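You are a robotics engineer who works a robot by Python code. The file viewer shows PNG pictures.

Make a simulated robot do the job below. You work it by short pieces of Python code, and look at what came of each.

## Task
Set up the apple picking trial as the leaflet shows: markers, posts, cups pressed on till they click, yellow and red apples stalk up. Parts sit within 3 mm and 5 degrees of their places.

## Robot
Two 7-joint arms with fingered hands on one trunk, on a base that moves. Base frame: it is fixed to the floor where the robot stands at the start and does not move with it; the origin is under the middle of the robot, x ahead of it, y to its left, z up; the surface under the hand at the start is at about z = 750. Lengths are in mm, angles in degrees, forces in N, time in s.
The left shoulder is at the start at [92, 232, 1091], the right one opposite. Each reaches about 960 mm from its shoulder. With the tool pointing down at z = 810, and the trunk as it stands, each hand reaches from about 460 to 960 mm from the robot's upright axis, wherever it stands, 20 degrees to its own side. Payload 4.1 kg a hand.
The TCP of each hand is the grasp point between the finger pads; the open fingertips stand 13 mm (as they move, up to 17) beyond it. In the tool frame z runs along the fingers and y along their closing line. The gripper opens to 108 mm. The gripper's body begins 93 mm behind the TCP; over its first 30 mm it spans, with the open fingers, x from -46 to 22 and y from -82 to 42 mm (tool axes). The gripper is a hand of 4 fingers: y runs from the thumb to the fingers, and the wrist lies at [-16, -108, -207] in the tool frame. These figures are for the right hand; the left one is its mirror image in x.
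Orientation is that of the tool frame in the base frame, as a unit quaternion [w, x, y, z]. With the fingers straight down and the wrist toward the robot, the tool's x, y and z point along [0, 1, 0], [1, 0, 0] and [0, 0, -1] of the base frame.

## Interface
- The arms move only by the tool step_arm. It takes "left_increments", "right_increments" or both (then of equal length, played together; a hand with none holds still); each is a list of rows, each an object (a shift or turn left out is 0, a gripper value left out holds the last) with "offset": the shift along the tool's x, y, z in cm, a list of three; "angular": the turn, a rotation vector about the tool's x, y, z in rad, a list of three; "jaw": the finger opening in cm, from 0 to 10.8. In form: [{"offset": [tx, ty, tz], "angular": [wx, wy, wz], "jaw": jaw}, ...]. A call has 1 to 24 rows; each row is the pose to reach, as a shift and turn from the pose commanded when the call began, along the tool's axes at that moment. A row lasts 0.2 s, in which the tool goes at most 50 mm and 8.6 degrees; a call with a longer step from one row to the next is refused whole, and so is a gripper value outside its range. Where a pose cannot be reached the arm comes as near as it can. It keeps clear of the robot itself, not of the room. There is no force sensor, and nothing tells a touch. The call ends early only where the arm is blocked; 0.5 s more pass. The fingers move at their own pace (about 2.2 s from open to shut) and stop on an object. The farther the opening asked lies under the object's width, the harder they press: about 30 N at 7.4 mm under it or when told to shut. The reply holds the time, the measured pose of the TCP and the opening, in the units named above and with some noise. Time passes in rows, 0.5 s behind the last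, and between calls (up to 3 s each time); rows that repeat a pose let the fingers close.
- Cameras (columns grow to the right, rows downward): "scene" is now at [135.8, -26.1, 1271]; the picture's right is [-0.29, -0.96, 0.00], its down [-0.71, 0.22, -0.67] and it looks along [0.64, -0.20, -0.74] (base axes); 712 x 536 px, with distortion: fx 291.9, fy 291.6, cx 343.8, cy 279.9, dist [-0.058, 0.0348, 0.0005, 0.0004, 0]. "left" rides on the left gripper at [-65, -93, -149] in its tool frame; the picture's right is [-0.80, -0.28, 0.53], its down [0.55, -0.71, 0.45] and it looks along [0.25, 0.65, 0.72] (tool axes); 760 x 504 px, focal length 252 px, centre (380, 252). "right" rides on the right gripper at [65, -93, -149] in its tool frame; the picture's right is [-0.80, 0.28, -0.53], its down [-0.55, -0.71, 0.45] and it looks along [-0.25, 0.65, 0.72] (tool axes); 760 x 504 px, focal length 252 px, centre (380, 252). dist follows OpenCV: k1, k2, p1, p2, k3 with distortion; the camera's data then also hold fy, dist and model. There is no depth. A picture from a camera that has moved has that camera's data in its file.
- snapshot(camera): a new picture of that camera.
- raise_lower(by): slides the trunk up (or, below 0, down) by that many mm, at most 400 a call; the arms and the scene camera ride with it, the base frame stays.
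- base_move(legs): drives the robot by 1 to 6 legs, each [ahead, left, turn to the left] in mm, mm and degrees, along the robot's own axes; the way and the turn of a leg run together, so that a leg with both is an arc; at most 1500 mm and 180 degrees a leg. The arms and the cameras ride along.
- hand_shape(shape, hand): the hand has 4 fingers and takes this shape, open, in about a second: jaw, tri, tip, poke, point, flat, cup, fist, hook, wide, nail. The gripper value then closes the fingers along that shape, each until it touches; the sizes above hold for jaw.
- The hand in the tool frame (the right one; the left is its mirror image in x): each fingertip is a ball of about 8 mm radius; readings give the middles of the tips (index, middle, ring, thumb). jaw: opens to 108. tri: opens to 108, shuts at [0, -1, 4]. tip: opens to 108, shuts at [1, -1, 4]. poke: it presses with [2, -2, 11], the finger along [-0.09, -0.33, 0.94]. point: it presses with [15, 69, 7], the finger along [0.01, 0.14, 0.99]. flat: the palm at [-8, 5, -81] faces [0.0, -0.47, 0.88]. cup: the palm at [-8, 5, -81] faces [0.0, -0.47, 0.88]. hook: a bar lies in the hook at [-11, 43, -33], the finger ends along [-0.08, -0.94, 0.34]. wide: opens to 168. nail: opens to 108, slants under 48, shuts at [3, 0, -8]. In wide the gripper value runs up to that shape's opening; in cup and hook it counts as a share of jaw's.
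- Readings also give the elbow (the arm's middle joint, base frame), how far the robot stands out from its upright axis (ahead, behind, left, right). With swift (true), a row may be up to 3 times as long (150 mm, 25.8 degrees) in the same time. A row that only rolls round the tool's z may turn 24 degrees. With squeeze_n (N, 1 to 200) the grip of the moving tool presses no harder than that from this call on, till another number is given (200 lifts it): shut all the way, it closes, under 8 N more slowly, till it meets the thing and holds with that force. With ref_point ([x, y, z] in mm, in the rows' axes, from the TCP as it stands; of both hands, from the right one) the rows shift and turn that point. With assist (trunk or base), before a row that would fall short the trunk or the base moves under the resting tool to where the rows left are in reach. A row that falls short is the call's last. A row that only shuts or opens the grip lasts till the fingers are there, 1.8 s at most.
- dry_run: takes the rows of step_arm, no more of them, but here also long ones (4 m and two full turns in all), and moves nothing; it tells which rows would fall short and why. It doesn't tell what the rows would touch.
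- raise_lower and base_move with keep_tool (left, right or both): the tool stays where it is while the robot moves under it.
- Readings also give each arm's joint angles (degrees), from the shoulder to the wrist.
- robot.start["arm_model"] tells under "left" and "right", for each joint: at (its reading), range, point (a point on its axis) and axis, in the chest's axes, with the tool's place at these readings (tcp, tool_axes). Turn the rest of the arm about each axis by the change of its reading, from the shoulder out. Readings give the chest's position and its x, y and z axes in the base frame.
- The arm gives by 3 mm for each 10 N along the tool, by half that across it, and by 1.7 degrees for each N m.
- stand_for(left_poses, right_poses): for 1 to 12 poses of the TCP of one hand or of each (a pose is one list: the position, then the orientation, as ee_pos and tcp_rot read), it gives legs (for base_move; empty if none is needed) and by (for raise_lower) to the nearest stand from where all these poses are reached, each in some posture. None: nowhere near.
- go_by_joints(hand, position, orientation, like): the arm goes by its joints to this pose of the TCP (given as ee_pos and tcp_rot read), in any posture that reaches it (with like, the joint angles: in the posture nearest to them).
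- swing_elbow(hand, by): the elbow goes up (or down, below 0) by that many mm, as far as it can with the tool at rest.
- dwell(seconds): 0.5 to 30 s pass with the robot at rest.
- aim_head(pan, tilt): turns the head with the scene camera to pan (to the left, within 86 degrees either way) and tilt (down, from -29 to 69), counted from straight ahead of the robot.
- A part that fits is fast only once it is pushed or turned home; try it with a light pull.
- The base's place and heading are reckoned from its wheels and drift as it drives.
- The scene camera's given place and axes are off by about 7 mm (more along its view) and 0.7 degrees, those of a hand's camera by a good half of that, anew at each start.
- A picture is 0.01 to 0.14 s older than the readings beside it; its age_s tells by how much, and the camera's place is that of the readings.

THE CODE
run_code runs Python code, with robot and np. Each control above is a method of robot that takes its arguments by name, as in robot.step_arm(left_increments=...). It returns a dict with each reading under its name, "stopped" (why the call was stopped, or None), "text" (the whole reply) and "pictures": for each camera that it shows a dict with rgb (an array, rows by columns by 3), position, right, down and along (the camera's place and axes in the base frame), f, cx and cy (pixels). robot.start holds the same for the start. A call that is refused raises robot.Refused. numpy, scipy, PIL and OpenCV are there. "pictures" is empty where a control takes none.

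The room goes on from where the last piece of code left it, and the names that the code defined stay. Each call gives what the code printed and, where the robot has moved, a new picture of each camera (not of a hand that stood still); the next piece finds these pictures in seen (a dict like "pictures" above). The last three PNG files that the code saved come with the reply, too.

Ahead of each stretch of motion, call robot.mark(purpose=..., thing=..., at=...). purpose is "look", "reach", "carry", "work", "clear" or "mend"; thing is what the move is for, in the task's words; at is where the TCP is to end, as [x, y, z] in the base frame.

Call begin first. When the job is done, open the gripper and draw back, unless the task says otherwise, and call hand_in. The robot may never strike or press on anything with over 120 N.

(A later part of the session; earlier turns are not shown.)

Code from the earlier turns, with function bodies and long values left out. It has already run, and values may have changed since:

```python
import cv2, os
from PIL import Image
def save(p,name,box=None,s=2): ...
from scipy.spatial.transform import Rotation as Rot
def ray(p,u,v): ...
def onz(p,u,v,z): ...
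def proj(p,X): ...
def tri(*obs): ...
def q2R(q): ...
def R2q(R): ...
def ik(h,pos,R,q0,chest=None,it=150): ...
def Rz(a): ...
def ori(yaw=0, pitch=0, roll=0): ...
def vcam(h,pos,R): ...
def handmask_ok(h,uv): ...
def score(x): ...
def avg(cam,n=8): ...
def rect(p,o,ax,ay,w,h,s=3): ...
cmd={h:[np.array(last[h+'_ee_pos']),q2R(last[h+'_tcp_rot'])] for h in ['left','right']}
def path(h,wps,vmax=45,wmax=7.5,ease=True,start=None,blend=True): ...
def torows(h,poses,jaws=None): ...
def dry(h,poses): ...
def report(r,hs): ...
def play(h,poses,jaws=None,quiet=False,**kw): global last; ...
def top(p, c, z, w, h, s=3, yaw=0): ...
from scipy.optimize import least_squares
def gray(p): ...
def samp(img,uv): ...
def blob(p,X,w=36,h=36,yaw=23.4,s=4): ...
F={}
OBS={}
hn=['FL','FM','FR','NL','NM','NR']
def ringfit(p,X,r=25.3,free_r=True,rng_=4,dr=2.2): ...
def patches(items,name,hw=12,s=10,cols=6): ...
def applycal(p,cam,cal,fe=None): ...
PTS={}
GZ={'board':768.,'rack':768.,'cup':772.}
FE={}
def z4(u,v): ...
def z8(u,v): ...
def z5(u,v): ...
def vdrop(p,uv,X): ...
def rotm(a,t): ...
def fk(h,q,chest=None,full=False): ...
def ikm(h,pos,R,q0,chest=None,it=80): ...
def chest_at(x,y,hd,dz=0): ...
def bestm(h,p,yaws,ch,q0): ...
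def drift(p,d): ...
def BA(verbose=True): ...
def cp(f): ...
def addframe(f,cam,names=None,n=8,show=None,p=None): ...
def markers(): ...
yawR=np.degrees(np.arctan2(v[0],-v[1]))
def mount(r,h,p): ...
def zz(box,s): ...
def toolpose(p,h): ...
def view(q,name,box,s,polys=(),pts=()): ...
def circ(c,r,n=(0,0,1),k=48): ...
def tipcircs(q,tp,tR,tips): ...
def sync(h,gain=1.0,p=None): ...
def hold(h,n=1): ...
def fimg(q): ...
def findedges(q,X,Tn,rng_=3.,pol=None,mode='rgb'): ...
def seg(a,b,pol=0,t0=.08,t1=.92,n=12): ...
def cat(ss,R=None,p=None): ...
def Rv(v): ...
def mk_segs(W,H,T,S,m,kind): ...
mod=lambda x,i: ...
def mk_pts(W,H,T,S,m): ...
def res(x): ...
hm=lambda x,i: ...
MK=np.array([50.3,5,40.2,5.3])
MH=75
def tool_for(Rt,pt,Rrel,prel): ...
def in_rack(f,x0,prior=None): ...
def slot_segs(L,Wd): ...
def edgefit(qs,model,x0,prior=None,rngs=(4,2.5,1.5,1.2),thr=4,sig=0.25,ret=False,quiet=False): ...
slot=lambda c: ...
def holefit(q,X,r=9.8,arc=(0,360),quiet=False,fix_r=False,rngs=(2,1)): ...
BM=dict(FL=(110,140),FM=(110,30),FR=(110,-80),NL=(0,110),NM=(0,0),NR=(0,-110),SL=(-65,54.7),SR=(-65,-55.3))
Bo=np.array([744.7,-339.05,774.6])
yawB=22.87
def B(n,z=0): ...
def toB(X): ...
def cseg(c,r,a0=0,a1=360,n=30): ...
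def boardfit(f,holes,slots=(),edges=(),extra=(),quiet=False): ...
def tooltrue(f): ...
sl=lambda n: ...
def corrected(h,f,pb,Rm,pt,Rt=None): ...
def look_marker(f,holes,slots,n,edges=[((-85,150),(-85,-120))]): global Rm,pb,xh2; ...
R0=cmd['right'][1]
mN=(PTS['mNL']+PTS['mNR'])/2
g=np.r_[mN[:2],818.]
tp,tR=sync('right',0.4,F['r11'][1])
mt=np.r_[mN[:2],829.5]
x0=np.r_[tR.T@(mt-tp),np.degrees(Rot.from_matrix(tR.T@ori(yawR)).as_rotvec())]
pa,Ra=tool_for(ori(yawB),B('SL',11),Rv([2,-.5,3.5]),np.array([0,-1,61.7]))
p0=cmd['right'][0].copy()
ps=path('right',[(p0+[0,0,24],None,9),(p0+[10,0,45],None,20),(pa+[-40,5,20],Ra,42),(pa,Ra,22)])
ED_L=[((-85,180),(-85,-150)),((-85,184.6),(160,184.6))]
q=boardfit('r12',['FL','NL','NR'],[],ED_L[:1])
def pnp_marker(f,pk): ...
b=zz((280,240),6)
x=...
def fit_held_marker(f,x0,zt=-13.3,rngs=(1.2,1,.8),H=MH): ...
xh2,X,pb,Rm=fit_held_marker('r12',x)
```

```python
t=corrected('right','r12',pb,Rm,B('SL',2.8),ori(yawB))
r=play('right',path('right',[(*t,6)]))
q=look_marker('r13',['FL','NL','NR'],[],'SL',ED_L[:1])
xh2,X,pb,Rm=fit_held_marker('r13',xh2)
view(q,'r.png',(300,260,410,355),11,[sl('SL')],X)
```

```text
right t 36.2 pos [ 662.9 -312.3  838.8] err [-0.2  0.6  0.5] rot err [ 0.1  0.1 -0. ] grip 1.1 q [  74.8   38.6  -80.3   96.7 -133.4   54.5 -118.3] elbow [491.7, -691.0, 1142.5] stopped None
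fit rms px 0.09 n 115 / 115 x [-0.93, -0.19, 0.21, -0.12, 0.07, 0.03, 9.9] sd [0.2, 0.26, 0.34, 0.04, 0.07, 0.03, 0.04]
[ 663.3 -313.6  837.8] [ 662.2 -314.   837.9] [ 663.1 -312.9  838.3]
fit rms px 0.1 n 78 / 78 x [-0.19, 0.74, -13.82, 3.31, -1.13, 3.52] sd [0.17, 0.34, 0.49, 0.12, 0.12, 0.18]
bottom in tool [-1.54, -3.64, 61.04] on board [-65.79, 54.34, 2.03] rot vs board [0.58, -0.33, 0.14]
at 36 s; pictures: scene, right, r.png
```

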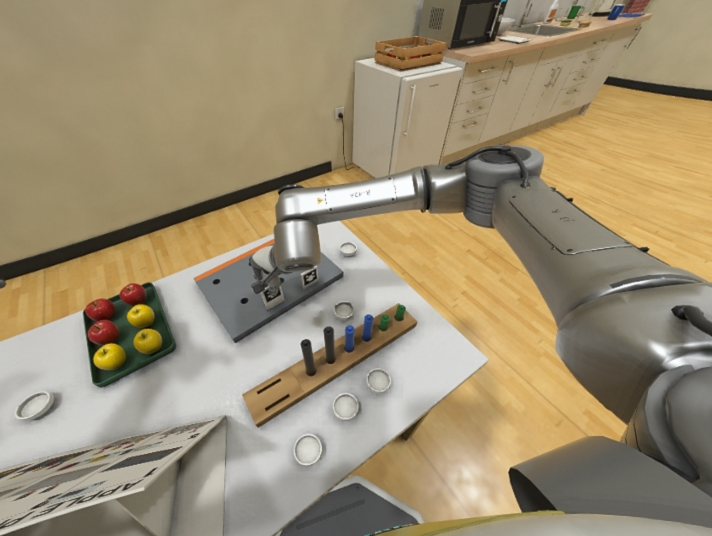

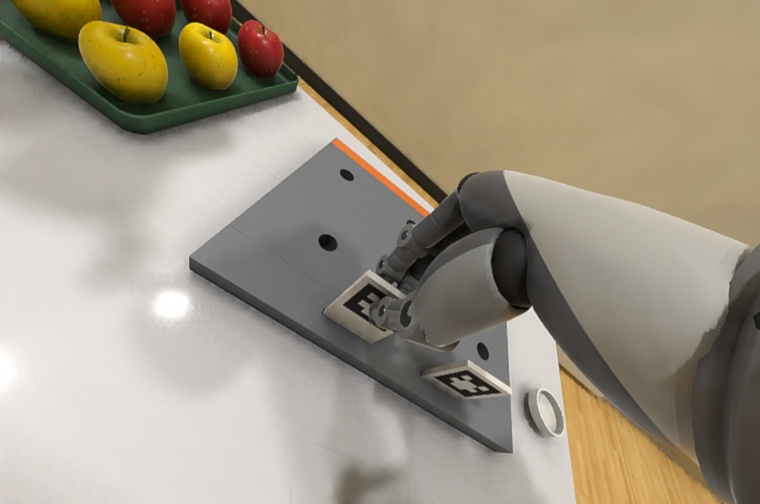

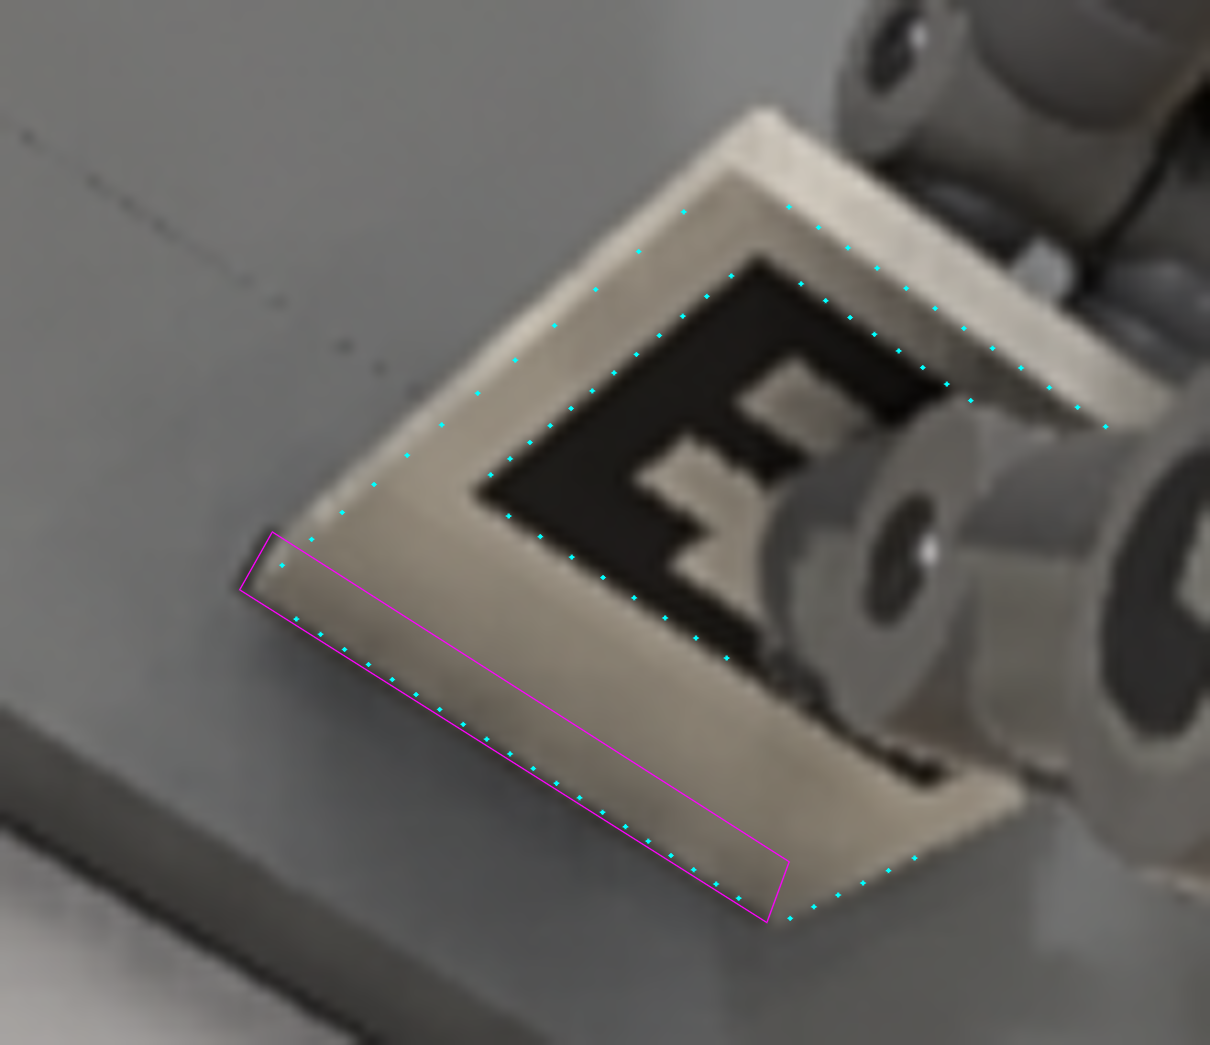

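```python
robot.mark(purpose='work',thing='second marker into its slot',at=(cmd['right'][0]-[0,0,21]).tolist())
p0=cmd['right'][0]+Rz(yawB)@[1.0,0.5,0];R0=cmd['right'][1]
r=play('right',[(p0-[0,0,z],R0) for z in (0.3,1.2,2.6,4.5,7)])
q=look_marker('r14',['FL','NL','NR'],[],'SL',ED_L[:1])
tp,tR=tooltrue('r14');print('bottom if not slipped',toB(tp+tR@(xh2[:3]+Rv(xh2[3:6])@[0,0,MH])))
a=[cv2.resize(F[k][1]['rgb'][255:355,300:410],None,fx=7,fy=7,interpolation=cv2.INTER_CUBIC) for k in ['r13','r14']]
Image.fromarray(np.hstack(a)).save('r.png')
```

```text
right t 37.7 pos [ 663.9 -312.7  830.5] err [ 0.  -0.7 -0.8] rot err [ 0. -0. -0.] grip 2.3 q [  74.4   38.1  -80.5   95.9 -134.    54.1 -118.2] elbow [491.7, -687.5, 1137.9] stopped None
fit rms px 0.1 n 115 / 115 x [-1.55, 0.63, -0.02, -0.11, 0.05, 0.02, 9.88] sd [0.19, 0.25, 0.34, 0.03, 0.07, 0.03, 0.04]
[ 664.7 -312.5  830.7] [ 663.1 -312.   830.6] [ 663.9 -312.   831.3]
bottom if not slipped [-63.9  54.7  -5. ]
at 38 s; pictures: scene, right, r.png
```

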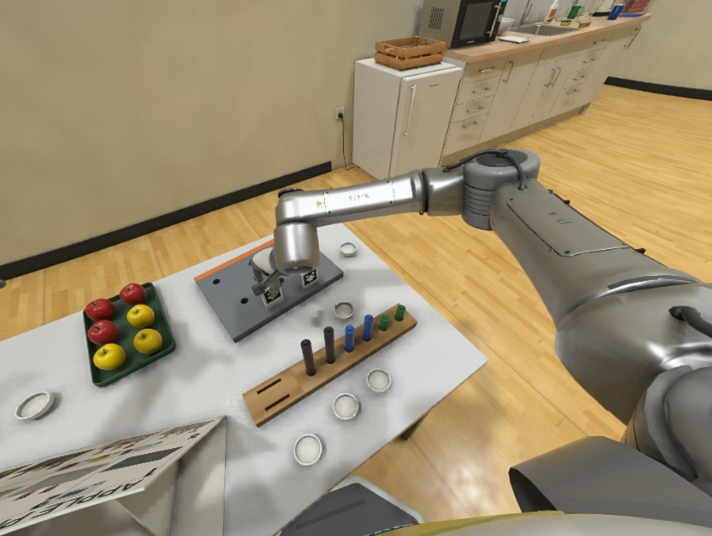

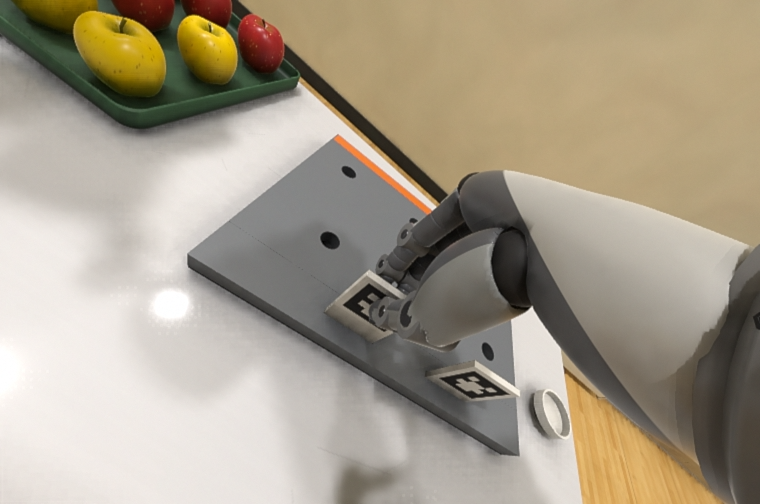

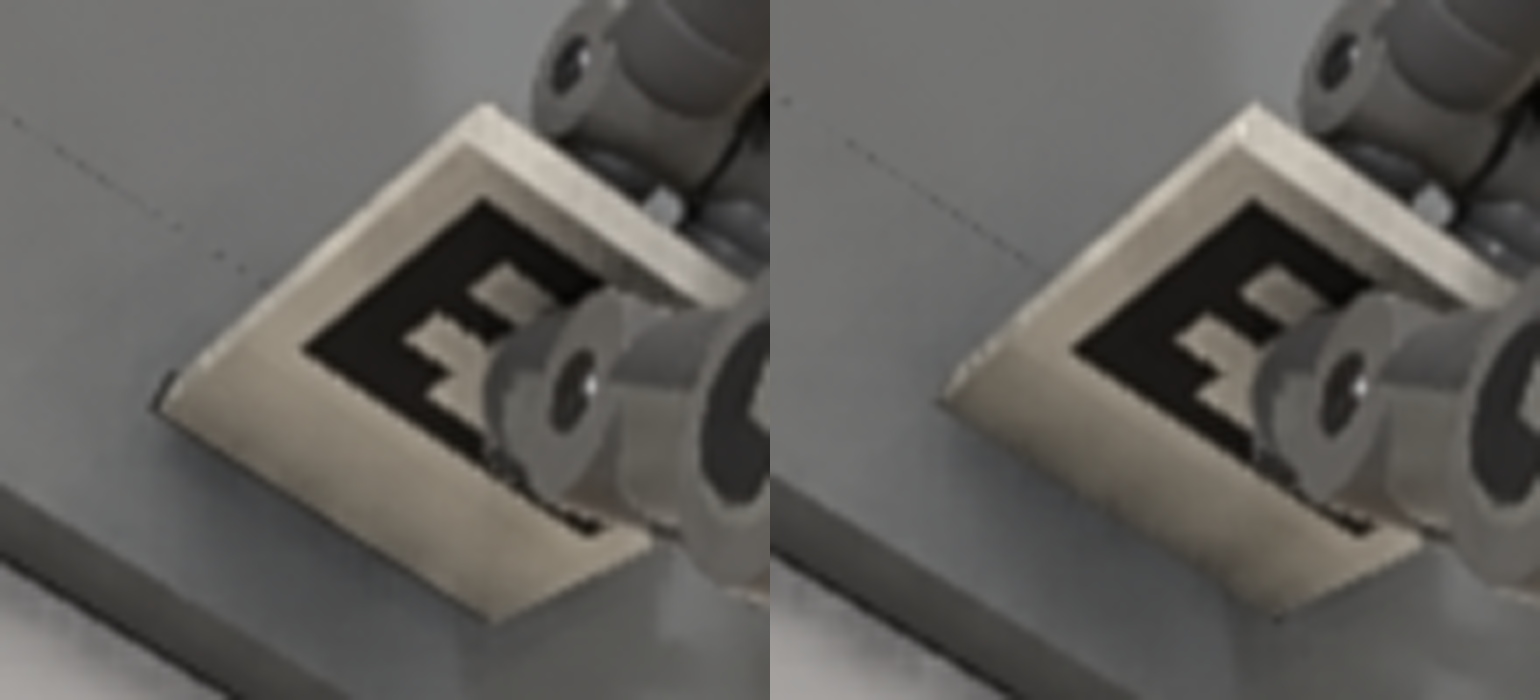

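```python
p0=cmd['right'][0]+Rz(yawB)@[-0.6,0,0];R0=cmd['right'][1]
r=play('right',[(p0-[0,0,z],R0) for z in (3,7,11,13.7,15.5)])
q=look_marker('r15',['FL','NL','NR'],[],'SL',ED_L[:1])
tp,tR=tooltrue('r15');print('bottom if not slipped',toB(tp+tR@(xh2[:3]+Rv(xh2[3:6])@[0,0,MH])))
def unit(v): v=np.array(v,float);return v/np.linalg.norm(v)
def cyl_sil(o,c,a,r,s0,s1,n=16,sides=(1,-1)):
    w=o-c;w=w-(w@a)*a;d=np.linalg.norm(w);u=w/d;v=np.cross(a,u)
    return [seg(c+r*(r/d*u+s*np.sqrt(1-r*r/d/d)*v)+a*s0,c+r*(r/d*u+s*np.sqrt(1-r*r/d/d)*v)+a*s1,t0=0,t1=1,n=n) for s in sides]
def arc(o,c,a,r,a0,a1,n=16):
    # angle 0 faces the camera
    w=o-c;u=unit(w-(w@a)*a);v=np.cross(a,u);t=np.radians(np.linspace(a0,a1,n))
    return c+r*(np.outer(np.cos(t),u)+np.outer(np.sin(t),v)),np.outer(-np.sin(t),u)+np.outer(np.cos(t),v),np.zeros(n)
qs=[cp('r3'),cp('r6')]
def pm(x,i):
    o=qs[i]['position'];c=x[:3];a=unit([x[3]/57.3,x[4]/57.3,1])
    return cat(cyl_sil(o,c,a,x[5],-110,-3)+[arc(o,c,a,x[5],-100,100),arc(o,c+a*x[7],a,x[6],110,250,8)]+cyl_sil(o,c,a,x[6],1,x[7]-1,n=4))
x=edgefit(qs,pm,np.r_[PTS['p1']-[0,0,8],0,0,9,4,8],rngs=(2.5,1.5,1),thr=2)
a=[view(qs[i],None,bx,6,pts=pm(x,i)[0]) for i,bx in enumerate([(370,350,550,415),(370,350,550,415)])]
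Image.fromarray(np.vstack(a)).save('r.png')
for i in range(1,7):print(i,PTS['p%d'%i],Rz(yawR).T@(PTS['p%d'%i]-PTS['rkNL']))
```

```text
right t 39.2 pos [ 663.3 -310.8  816.1] err [-0.   1.5  0.3] rot err [ 0.1 -0.1 -0. ] grip 1.9 q [  73.2   37.5  -81.    95.2 -135.5   53.3 -117.8] elbow [488.9, -688.2, 1131.9] stopped None
fit rms px 0.11 n 114 / 115 x [-0.04, 0.11, -0.03, -0.01, 0.06, -0.03, 9.92] sd [0.16, 0.24, 0.32, 0.03, 0.07, 0.03, 0.04]
[ 663.7 -312.9  817.2] [ 663.5 -312.8  817. ] [ 663.3 -312.3  815.8]
bottom if not slipped [-65.   54.8 -18.6]
fit rms px 0.57 n 126 / 128 x [461.0, -357.89, 898.92, -2.9, 3.77, 9.77, 4.5, 7.25] sd [0.3, 0.34, 0.32, 0.33, 0.37, 0.04, 0.04, 0.12]
1 [ 463.9 -361.2  903.3] [  34.8 -144.1  128.4]
2 [ 477.9 -407.7  904.4] [  34.5 -192.7  129.5]
3 [ 492.5 -456.   863.8] [  34.4 -243.1   89. ]
4 [ 508.1 -504.3  863.4] [  35.3 -293.8   88.6]
5 [ 521.7 -550.2  824.4] [  34.9 -341.8   49.5]
6 [ 536.1 -596.9  825.7] [  35.  -390.6   50.8]
at 39 s; pictures: scene, right, r.png
```

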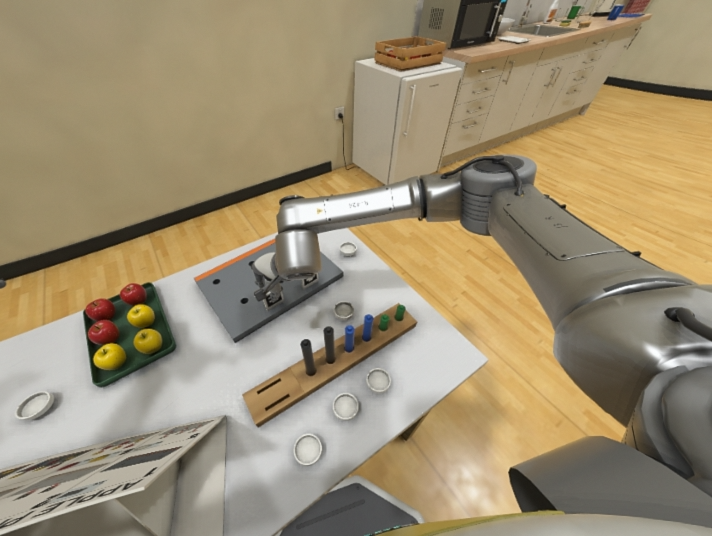

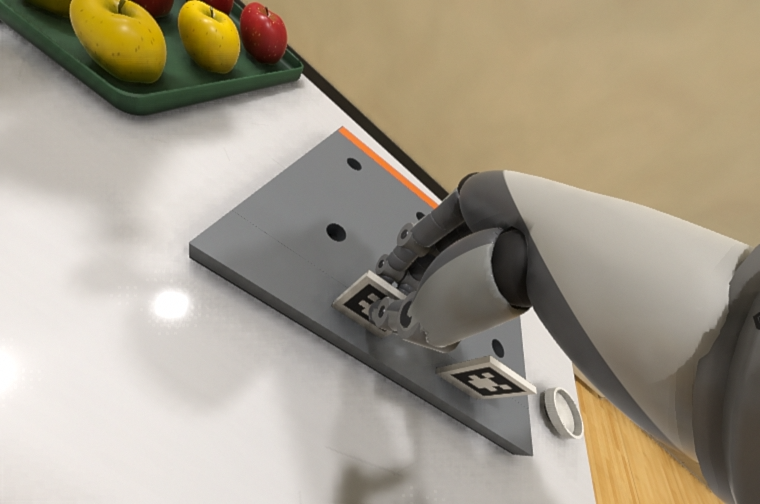

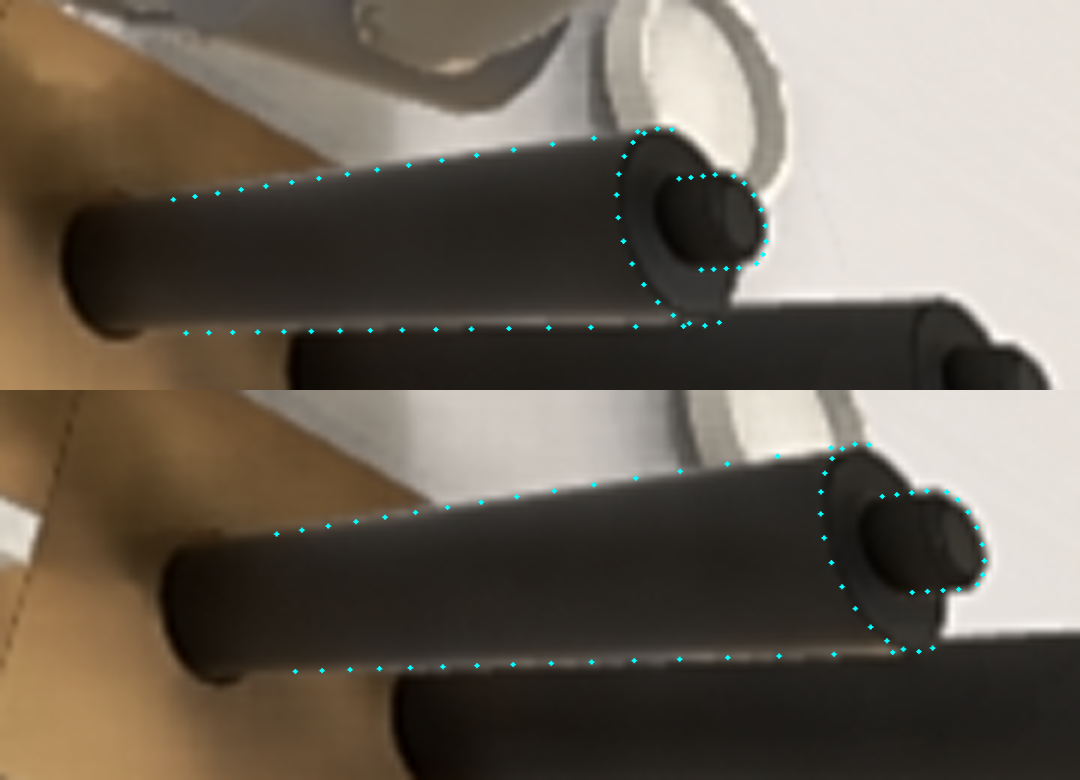

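```python
for ff in ['r3','r6']:
    qs=[cp(ff)]
    x=edgefit(qs,pm,np.r_[PTS['p1']-[0,0,8],0,0,9.8,4.5,8],rngs=(2.5,1.5,1),thr=2,prior=lambda x:np.r_[x[3:5]/.05,(x[2]-896.6)/.3])
robot.mark(purpose='clear',thing='second marker',at=(cmd['right'][0]+[0,0,50]).tolist())
p0=cmd['right'][0].copy();R0=cmd['right'][1]
r=play('right',[(p0+[0,0,1.5],R0)],2.2,quiet=True)
RP=[PTS['rkNL']+Rz(yawR)@[34.8,-144.3-49.4*i,0] for i in range(6)]
print(np.array(RP))
g=np.r_[RP[0][:2],866.]
robot.mark(purpose='reach',thing='first black post',at=g.tolist())
ps=path('right',[(p0+[0,0,40],None,20),(np.array([560,-335,935.]),ori(yawR),42),(g+[0,0,66],None,35)])
print(dry('right',ps+[(g,ori(yawR))])['text'],len(ps))
js=[2.2]*3+[4.0]*(len(ps)-3)
r=play('right',ps,js)
F['r16']=('right',avg('right',6));tp,tR=sync('right',0.4,F['r16'][1])
q=cp('r16');qs=[q]
view(q,'r.png',(250,240,520,440),5,[circ(np.r_[RP[i][:2],z],10) for i in (0,1) for z in (774.9,896.6)])
```

```text
fit rms px 0.42 n 56 / 64 x [462.35, -359.14, 896.6, 0.12, 0.12, 9.74, 4.51, 8.07] sd [0.26, 0.3, 0.3, 0.04, 0.04, 0.04, 0.06, 0.14]
fit rms px 0.35 n 55 / 64 x [462.41, -360.01, 896.6, 0.11, 0.11, 9.9, 4.52, 8.09] sd [0.33, 0.37, 0.3, 0.04, 0.04, 0.04, 0.06, 0.11]
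[[ 464.  -361.4  774.9]
 [ 478.4 -408.6  774.9]
 [ 492.9 -455.9  774.9]
 [ 507.3 -503.1  774.9]
 [ 521.7 -550.4  774.9]
 [ 536.1 -597.6  774.9]]
every row is in reach
right fingertips at the last pose, as now bent (base frame): [[470.0, -348.0, 862.0], [475.0, -367.0, 862.0], [467.0, -388.0, 937.0], [453.0, -363.0, 863.0]] 9
right t 42.4 pos [ 462.8 -361.1  931.7] err [-1.2  0.3 -0.3] rot err [ 0.1 -0.1 -0.1] grip 39.9 q [  80.2   44.   -74.7  137.5 -130.9   89.4  -86.5] elbow [487.3, -713.3, 1194.2] stopped None
right tool [ 462.5 -361.6  930.8] d [-1.6 -0.2 -1.2] drot [0.11, -0.08, -0.1]
at 42 s; pictures: scene, right, r.png
```

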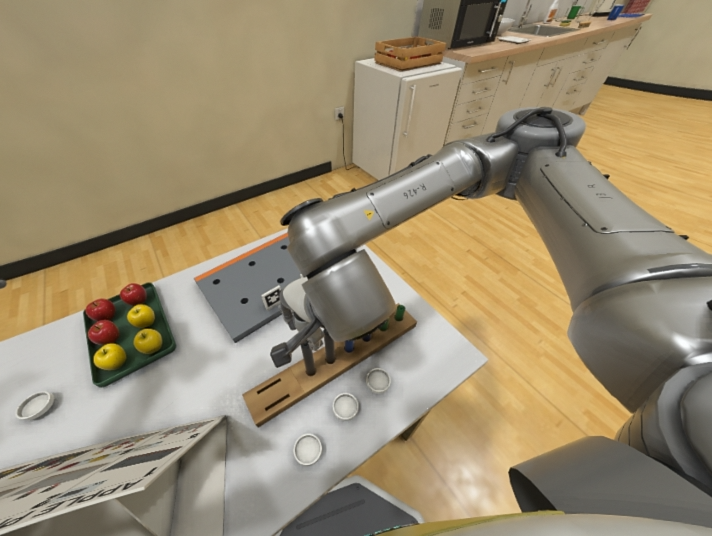

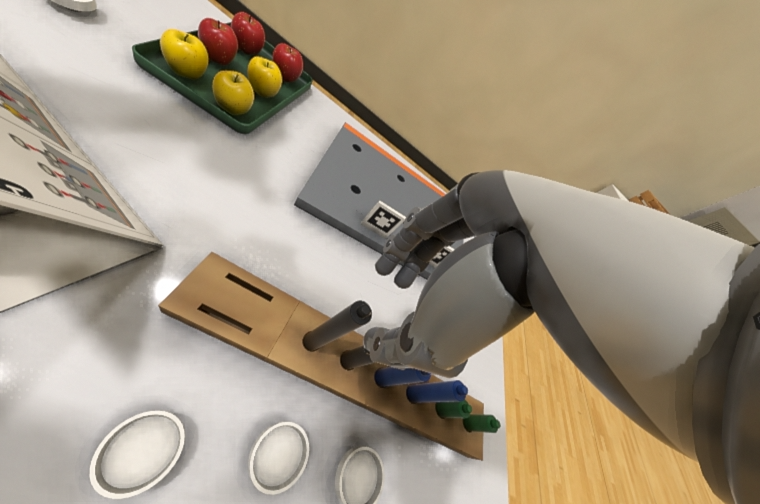

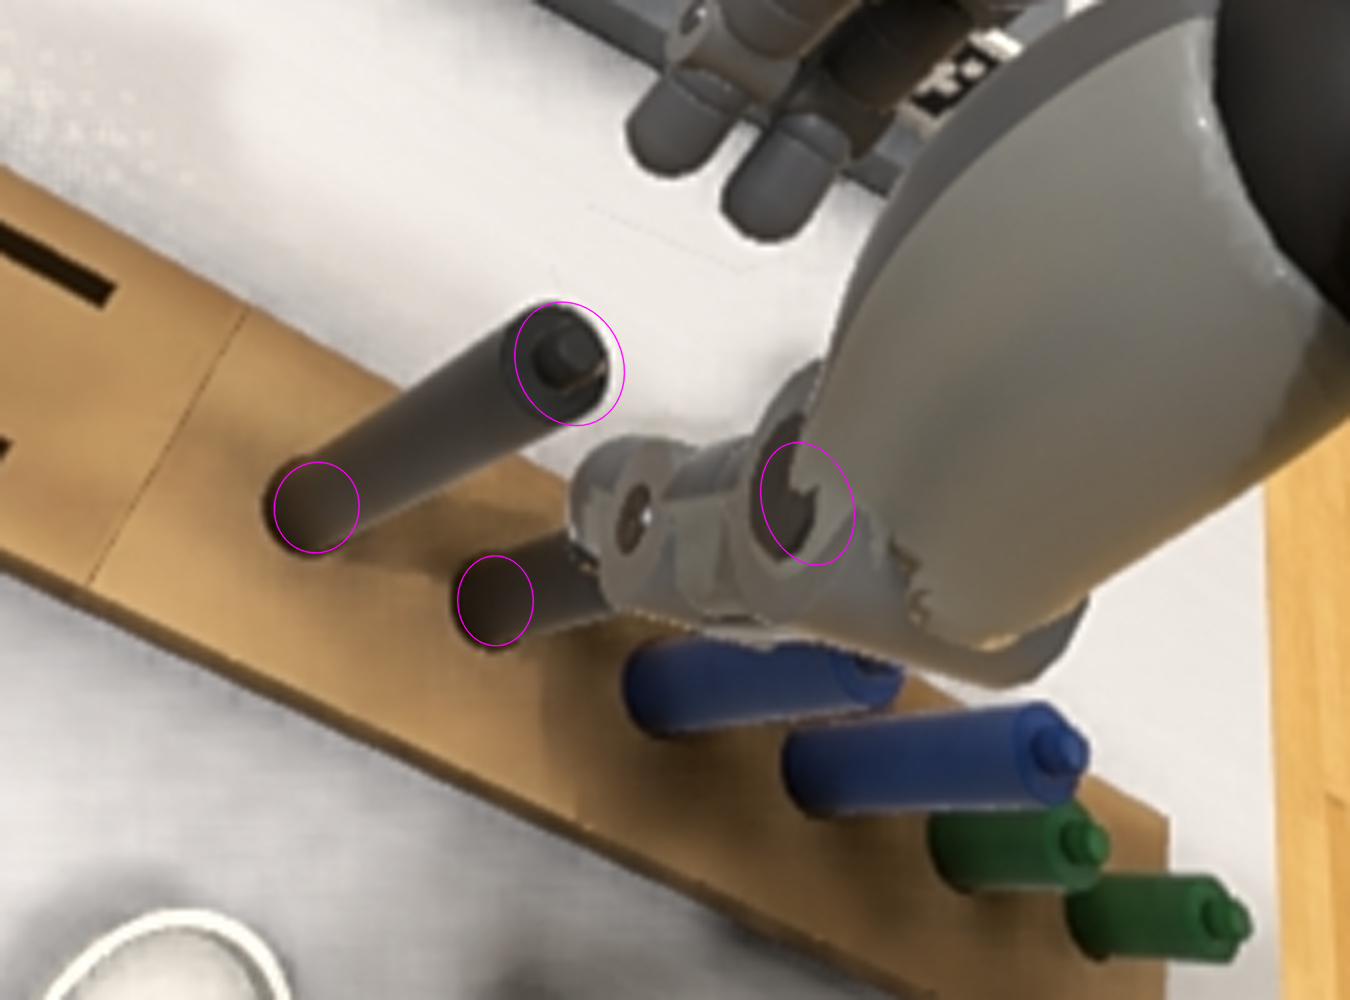

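```python
g_=addframe('r16','right',['FL','FM','NL','c3','c4','c5'])
for f,hs in [('r8',['FL','FM','NL','NM','SL','c1']),('r10',['FL','FM','NL','NM','SL','c1']),('r12',['FL','NL','NR','c1']),('r15',['FL','NL','NR','c1']),('r11',['FL','NL','c5'])]: addframe(f,'right',hs)
q=cp('r16')
it=[('r16',n,proj(q,PTS[n])[0]) for n in ['rkFL','rkNL','rkNR','rkFR','bNL','bFL','p1','p4','p5','p6']]+[('r11',n,proj(cp('r11'),PTS[n])[0]) for n in ['rkFL','rkNL','rkNR','bNL','bFL','p6']]
patches(it,'l.png');print([(a,b,c.round(1).tolist()) for a,b,c in it])
```

```text
r16 FL [356.5 147.5] 18.7 [-1.1  0.6] ok
r16 FM [400.4 178. ] 18.2 [-1.1  0.6] NO
r16 NL [355.2 189. ] 18.8 [-1.1  0.8] ok
r16 c3 [362.7 477.5] 24.7 [-0.4  1.9] ok
r16 c4 [280.2 455.5] 24.3 [-1.  2.] ok
r16 c5 [140.7 449.8] 24.3 [0. 2.] ok
r8 FL [275.4 115.1] 19.5 [ 0.1 -0. ] ok
r8 FM [348.5 173.8] 19.4 [0. 0.] ok
r8 NL [231.7 169.9] 19.9 [ 0.  -0.2] ok
r8 NM [328.1 240. ] 19.7 [-0.1  0. ] ok
r8 SL [234.4 249.4] 5.3 [ 0.1 -0. ] ok
r8 c1 [486.4 368.7] 24.8 [-0.2  0.8] ok
r10 FL [278.2  99.1] 19.5 [0.1 0. ] ok
r10 FM [354.9 161.9] 19.4 [ 0.1 -0. ] ok
r10 NL [232.2 152.7] 20.0 [ 0.1 -0.2] ok
r10 NM [335.1 229.1] 19.8 [-0.2 -0.1] ok
r10 SL [235.1 235.7] 5.3 [0.  0.1] ok
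r10 c1 [501.7 366. ] 24.5 [0.  1.5] ok
r12 FL [343.6 176.7] 19.4 [0.1 0. ] ok
r12 NL [323.7 243.9] 19.7 [-0.1  0.1] ok
r12 NR [474.4 349.5] 20.0 [0.4 0.7] ok
r12 c1 [541.  409.1] 24.6 [0.1 0.5] ok
r15 FL [353.8 163.6] 19.4 [0.1 0. ] ok
r15 NL [335.9 231.9] 19.7 [-0.1  0. ] ok
r15 NR [497.5 347.7] 19.6 [0.1 0.2] ok
r15 c1 [568.  410.4] 24.6 [0.3 1.6] ok
r11 FL [430.4 128.9] 17.9 [-1.6  1.5] NO
r11 NL [439.4 172.4] 18.6 [-1.  2.] ok
r11 c5 [305.8 489.3] 25.1 [0.2 1.8] ok
[('r16', 'rkFL', [212.9, 251.6]), ('r16', 'rkNL', [159.9, 305.4]), ('r16', 'rkNR', [483.0, 459.9]), ('r16', 'rkFR', [484.3, 403.6]), ('r16', 'bNL', [298.1, 196.8]), ('r16', 'bFL', [345.5, 122.0]), ('r16', 'p1', [367.6, 309.6]), ('r16', 'p4', [465.6, 389.1]), ('r16', 'p5', [469.1, 407.3]), ('r16', 'p6', [497.9, 422.4]), ('r11', 'rkFL', [330.7, 235.5]), ('r11', 'rkNL', [292.3, 298.9]), ('r11', 'rkNR', [617.5, 482.4]), ('r11', 'bNL', [393.8, 177.8]), ('r11', 'bFL', [415.9, 101.8]), ('r11', 'p6', [646.9, 440.3])]
at 42 s; pictures: l.png
```

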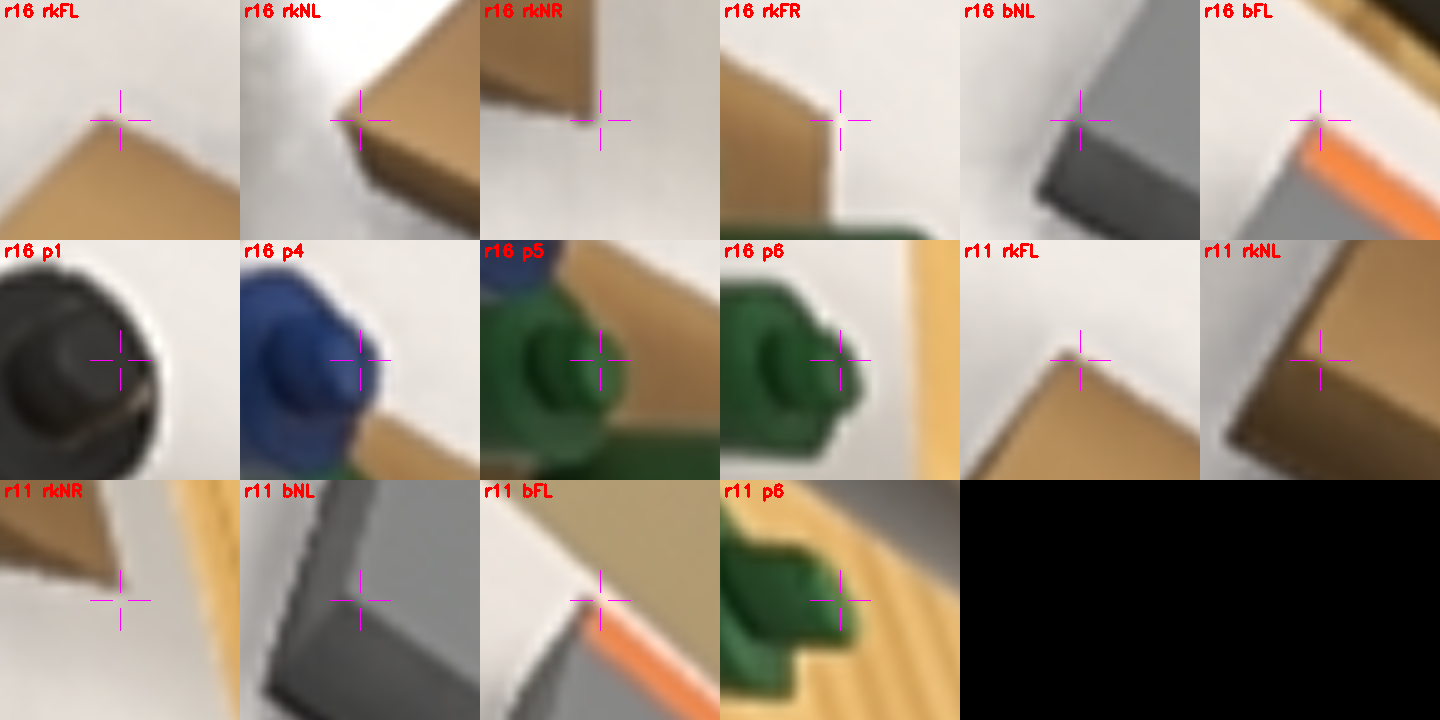

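```python
man={('r16','rkFL'):(211.4,251.3),('r16','rkNL'):(157.7,305),('r16','rkNR'):(482.6,460.5),('r16','rkFR'):(483.5,403.2),('r16','bNL'):(297.4,196.6),('r16','bFL'):(344.8,121.6),('r16','p1'):(364.8,308.4),('r16','p4'):(465.1,389.8),('r16','p5'):(469.3,408),('r16','p6'):(498.2,423.8),
('r11','rkFL'):(329.6,234.5),('r11','rkNL'):(290.1,297.9),('r11','rkNR'):(617.7,481.4),('r11','bNL'):(392.1,177),('r11','bFL'):(414.5,101.1),('r11','p6'):(646.7,440.5)}
for k,v in man.items(): OBS[k]=(np.array(v),0.5)
FSIG=np.array([.7,.7,.7,.1,.1,.1])
BA(False)
for f in FE: 
    if f[0]=='r' and any(a==f for a,b in OBS):print(f,np.round(FE[f],2).tolist())
def setboard():
    global Bo,yawB,yawR
    o=least_squares(lambda x:np.concatenate([(Rz(x[2])@np.r_[BM[n],0])[:2]+x[:2]-PTS[n][:2] for n in hn]),[744,-339,22.8]).x
    Bo=np.r_[o[:2],GZ['board']];yawB=o[2];v=PTS['rkNR']-PTS['rkNL']+PTS['rkFR']-PTS['rkFL'];yawR=np.degrees(np.arctan2(v[0],-v[1]));print(Bo,yawB,yawR)
setboard()
for i in range(1,7):print(i,PTS['p%d'%i],Rz(yawR).T@(PTS['p%d'%i]-PTS['rkNL']))
for i in range(6):print(PTS['c%d'%i])
qs=[cp('r16'),cp('r3'),cp('r6')]
x=edgefit(qs,pm,np.r_[PTS['p1']-[0,0,8],0,0,9.8,4.5,8],rngs=(1.5,1,1),thr=2,prior=lambda x:np.r_[x[3:5]/.1])
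view(qs[0],'r.png',(295,290,385,360),12,pts=pm(x,0)[0])
print(tooltrue('r16')[0],cmd['right'][0])
```

```text
cost 147.2 n 321 drift [0.94, -6.1, 0.21]
scene [-2.69, -0.7, 12.23, -0.71, 0.17, 0.1, 0.09] sd [1.78, 1.51, 2.04, 0.1, 0.1, 0.09, 0.24]
left [-0.59, -0.86, -1.9, 0.21, -0.07, -0.07, -0.01] sd [1.9, 1.39, 1.73, 0.13, 0.15, 0.12, 0.15]
right [-3.95, 0.93, 7.52, -0.36, -0.42, 0.28, -0.03] sd [1.01, 1.69, 1.24, 0.07, 0.08, 0.08, 0.13]
{'board': (774.1, 1.4), 'rack': (774.8, 1.5), 'cup': (772.9, 1.4)}
outliers {}
r0 [0.16, -0.42, -0.9, -0.0, 0.0, 0.02]
r1 [-0.36, 0.41, -0.09, -0.06, 0.0, -0.03]
r2 [0.1, -0.25, 0.0, 0.02, 0.02, 0.06]
r3 [-0.44, -0.62, 0.59, -0.04, 0.06, -0.04]
r4 [-0.17, -0.22, -0.02, 0.03, -0.02, -0.01]
r6 [-0.39, 0.15, 0.07, -0.02, -0.06, -0.01]
r7 [-1.22, 0.34, 1.36, -0.04, -0.05, -0.02]
r8 [-0.22, -0.35, -0.78, 0.06, -0.04, 0.11]
r10 [0.28, 0.67, -0.88, -0.04, 0.03, -0.1]
r12 [0.93, -0.59, 0.02, 0.09, 0.03, -0.0]
r15 [-0.31, -0.29, -0.05, -0.03, 0.02, -0.02]
r11 [0.44, 0.64, 0.35, -0.03, 0.03, 0.09]
r16 [1.02, 0.63, 0.53, 0.04, -0.06, -0.02]
[ 745.3 -338.4  774.1] 22.838423750566214 16.982787458421377
1 [ 464.  -360.2  903.5] [  34.7 -144.1  128.7]
2 [ 478.1 -407.2  904.2] [  34.5 -193.1  129.4]
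3 [ 492.7 -455.5  863.5] [  34.3 -243.5   88.7]
4 [ 508.6 -504.6  862.7] [  35.1 -295.1   87.9]
5 [ 522.  -550.3  824.4] [  34.6 -342.8   49.6]
6 [ 536.6 -598.3  824.4] [  34.6 -392.9   49.7]
[559.  194.2 772.9]
[ 820.9 -557.2  772.9]
[ 602.7 -476.8  772.9]
[ 405.3 -493.9  772.9]
[ 373.1 -410.2  772.9]
[ 319.4 -320.1  772.9]
fit rms px 0.64 n 192 / 192 x [463.91, -360.46, 895.32, 0.07, 0.24, 9.83, 4.52, 8.21] sd [0.05, 0.05, 0.08, 0.06, 0.05, 0.02, 0.03, 0.08]
[ 463.  -362.6  930.6] [ 463.4 -361.4  931.5]
at 42 s; pictures: r.png
```

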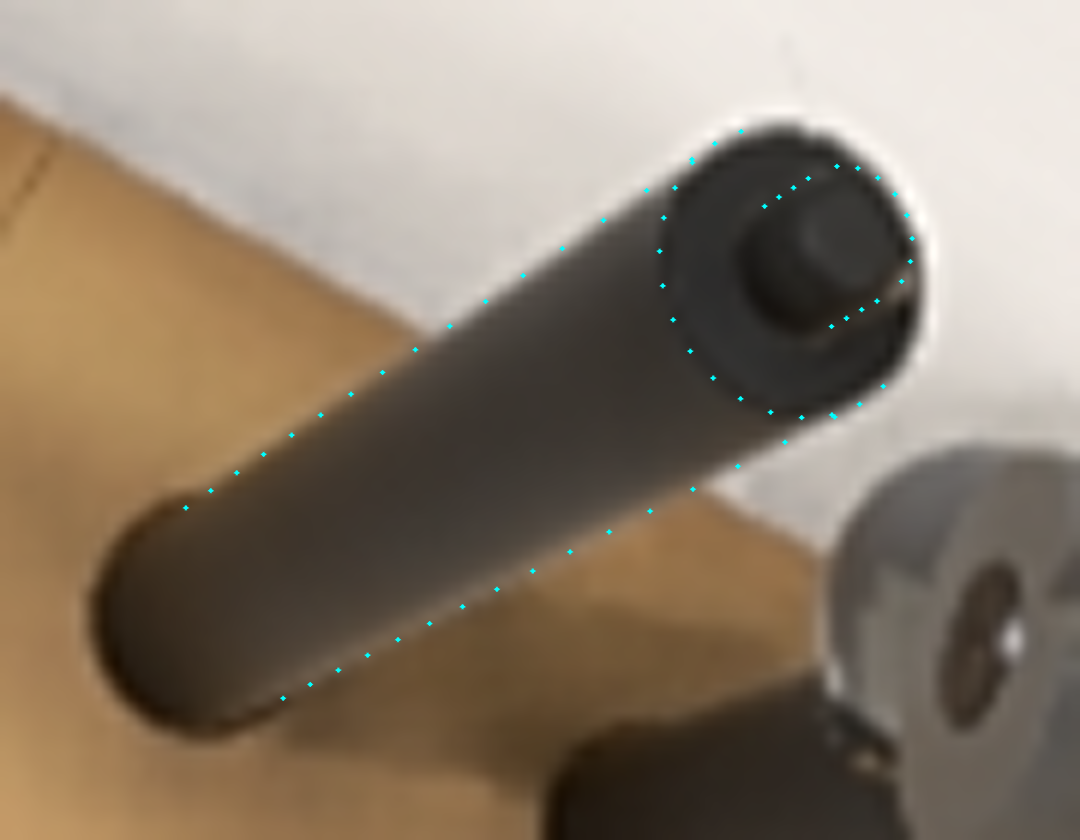

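```python
RP=[PTS['rkNL']+Rz(yawR)@[34.6,-144.1-49.8*i,0] for i in range(6)]
def gpose(P,z,yaw,off=(-0.5,1.4)):
    R=ori(yaw);return np.r_[P[:2],z]-R@np.array([off[0],off[1],0]),R
g,R=gpose(RP[0],866,yawR);g=g+(cmd['right'][0]-tooltrue('r16')[0])*0.6
r=play('right',path('right',[(g+[0,0,36],R,22),(g,R,16)]),3.4)
F['r17']=('right',avg('right',6))
def postfit_stand(f,zs,x0=None):
    q=cp(f);tp,tR=tooltrue(f)
    def m(x,i):
        o=q['position'];c=x[:3];a=unit([x[3]/57.3,x[4]/57.3,1]);L=zs-774.8
        return cat(cyl_sil(o,c,a,9.8,-L+8,-L*.45)+[arc(o,c,a,9.8,-80,80)])
    x=edgefit([q],m,x0,rngs=(3,2,1),thr=2,prior=lambda x:np.r_[x[3:5]/.2,(x[2]-zs)/.5]);print('in tool',tR.T@(x[:3]-tp));return x,m(x,0)[0]
x,X=postfit_stand('r17',895.3,np.r_[RP[0][:2],895.3,0,0])
view(cp('r17'),'r.png',(290,240,450,380),7,pts=X)
```

```text
right t 43.8 pos [ 462.4 -358.5  864.9] err [-0.3  1.1 -1.6] rot err [-0.1  0.1  0. ] grip 34.0 q [  74.1   41.2  -80.9  135.  -141.3   87.6  -85.9] elbow [488.1, -706.0, 1146.1] stopped None
fit rms px 0.22 n 36 / 48 x [462.77, -359.56, 895.32, 0.06, 0.09] sd [0.32, 0.12, 0.39, 0.17, 0.08]
in tool [ -0.8  -0.6 -30.3]
at 44 s; pictures: scene, right, r.png
```

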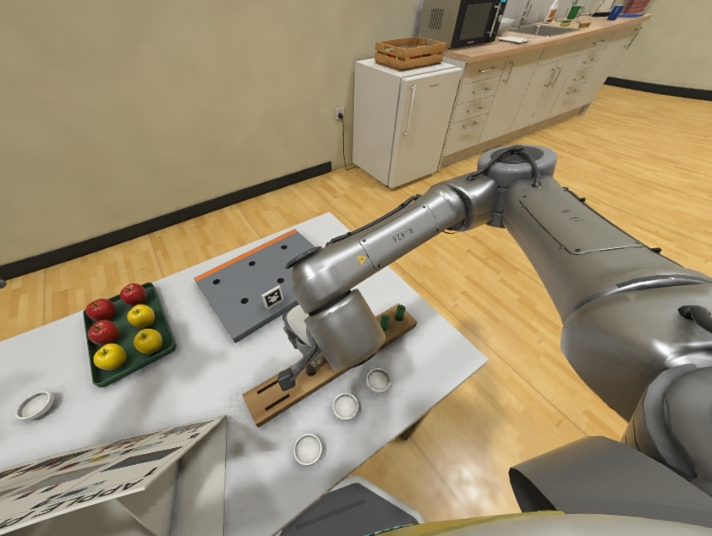

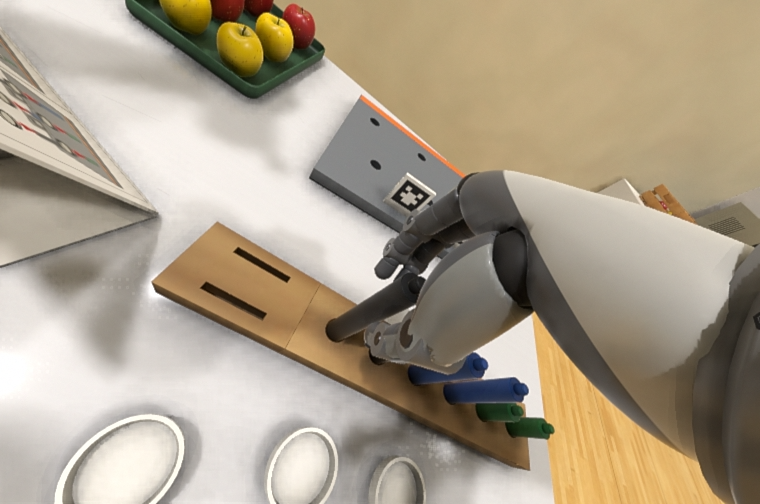

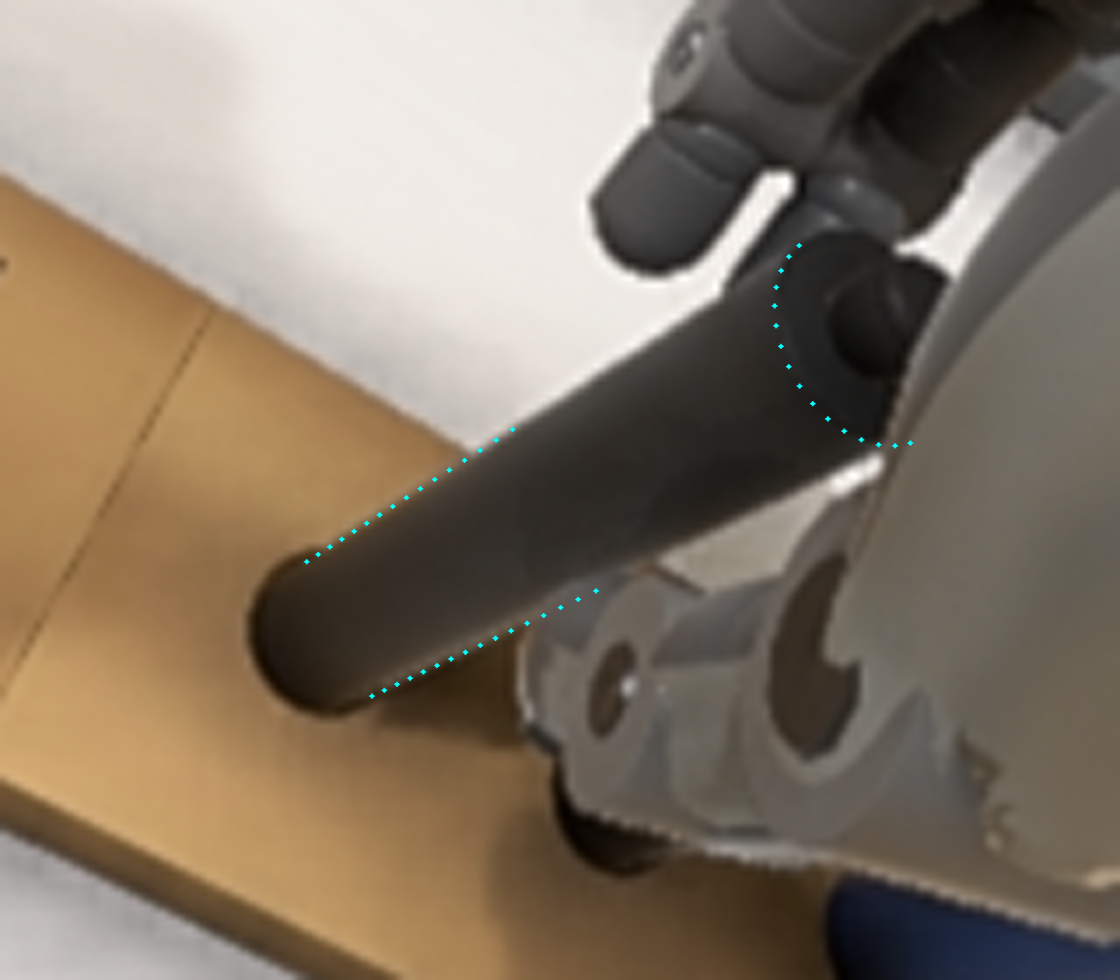

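```python
p0=cmd['right'][0]+cmd['right'][1]@[-0.2,-1.6,0];R0=cmd['right'][1]
r=play('right',[(p0,R0),(p0,R0)],[2.8,0.0],squeeze_n=20);print(r['right_fingertips'])
F['r18']=('right',avg('right',6))
robot.mark(purpose='carry',thing='first black post',at=B('NR',91).tolist())
ps=path('right',[(p0+[0,0,24],None,9),(p0+[0,0,45],None,20)])
r=play('right',ps);print(r['right_fingertips'])
F['r19']=('right',avg('right',8))
a=[cv2.resize(F[k][1]['rgb'][250:370,300:440],None,fx=5.3,fy=5.3,interpolation=cv2.INTER_CUBIC) for k in ['r18','r19']]
Image.fromarray(np.hstack(a)).save('r.png')
```

```text
right t 45.5 pos [ 462.3 -359.8  868.4] err [1.1 0.4 1.9] rot err [-0.1  0.1  0. ] grip 15.3 q [  74.1   41.3  -80.9  135.3 -141.3   87.8  -85.7] elbow [485.4, -707.4, 1148.4] stopped None
[[8.4, 13.7, 4.2], [-9.6, 13.0, 3.4], [-27.1, -6.9, -61.5], [0.5, -13.4, 1.7]]
right t 47.0 pos [ 461.3 -359.   912.4] err [0.1 1.2 0.9] rot err [-0.1  0.1  0. ] grip 13.3 q [  78.6   42.8  -76.7  136.9 -133.9   89.2  -85.9] elbow [489.0, -708.7, 1178.6] stopped None
[[8.4, 13.7, 4.2], [-10.0, 13.1, 3.5], [-27.2, -5.4, -71.4], [0.5, -13.4, 1.7]]
at 47 s; pictures: scene, right, r.png
```

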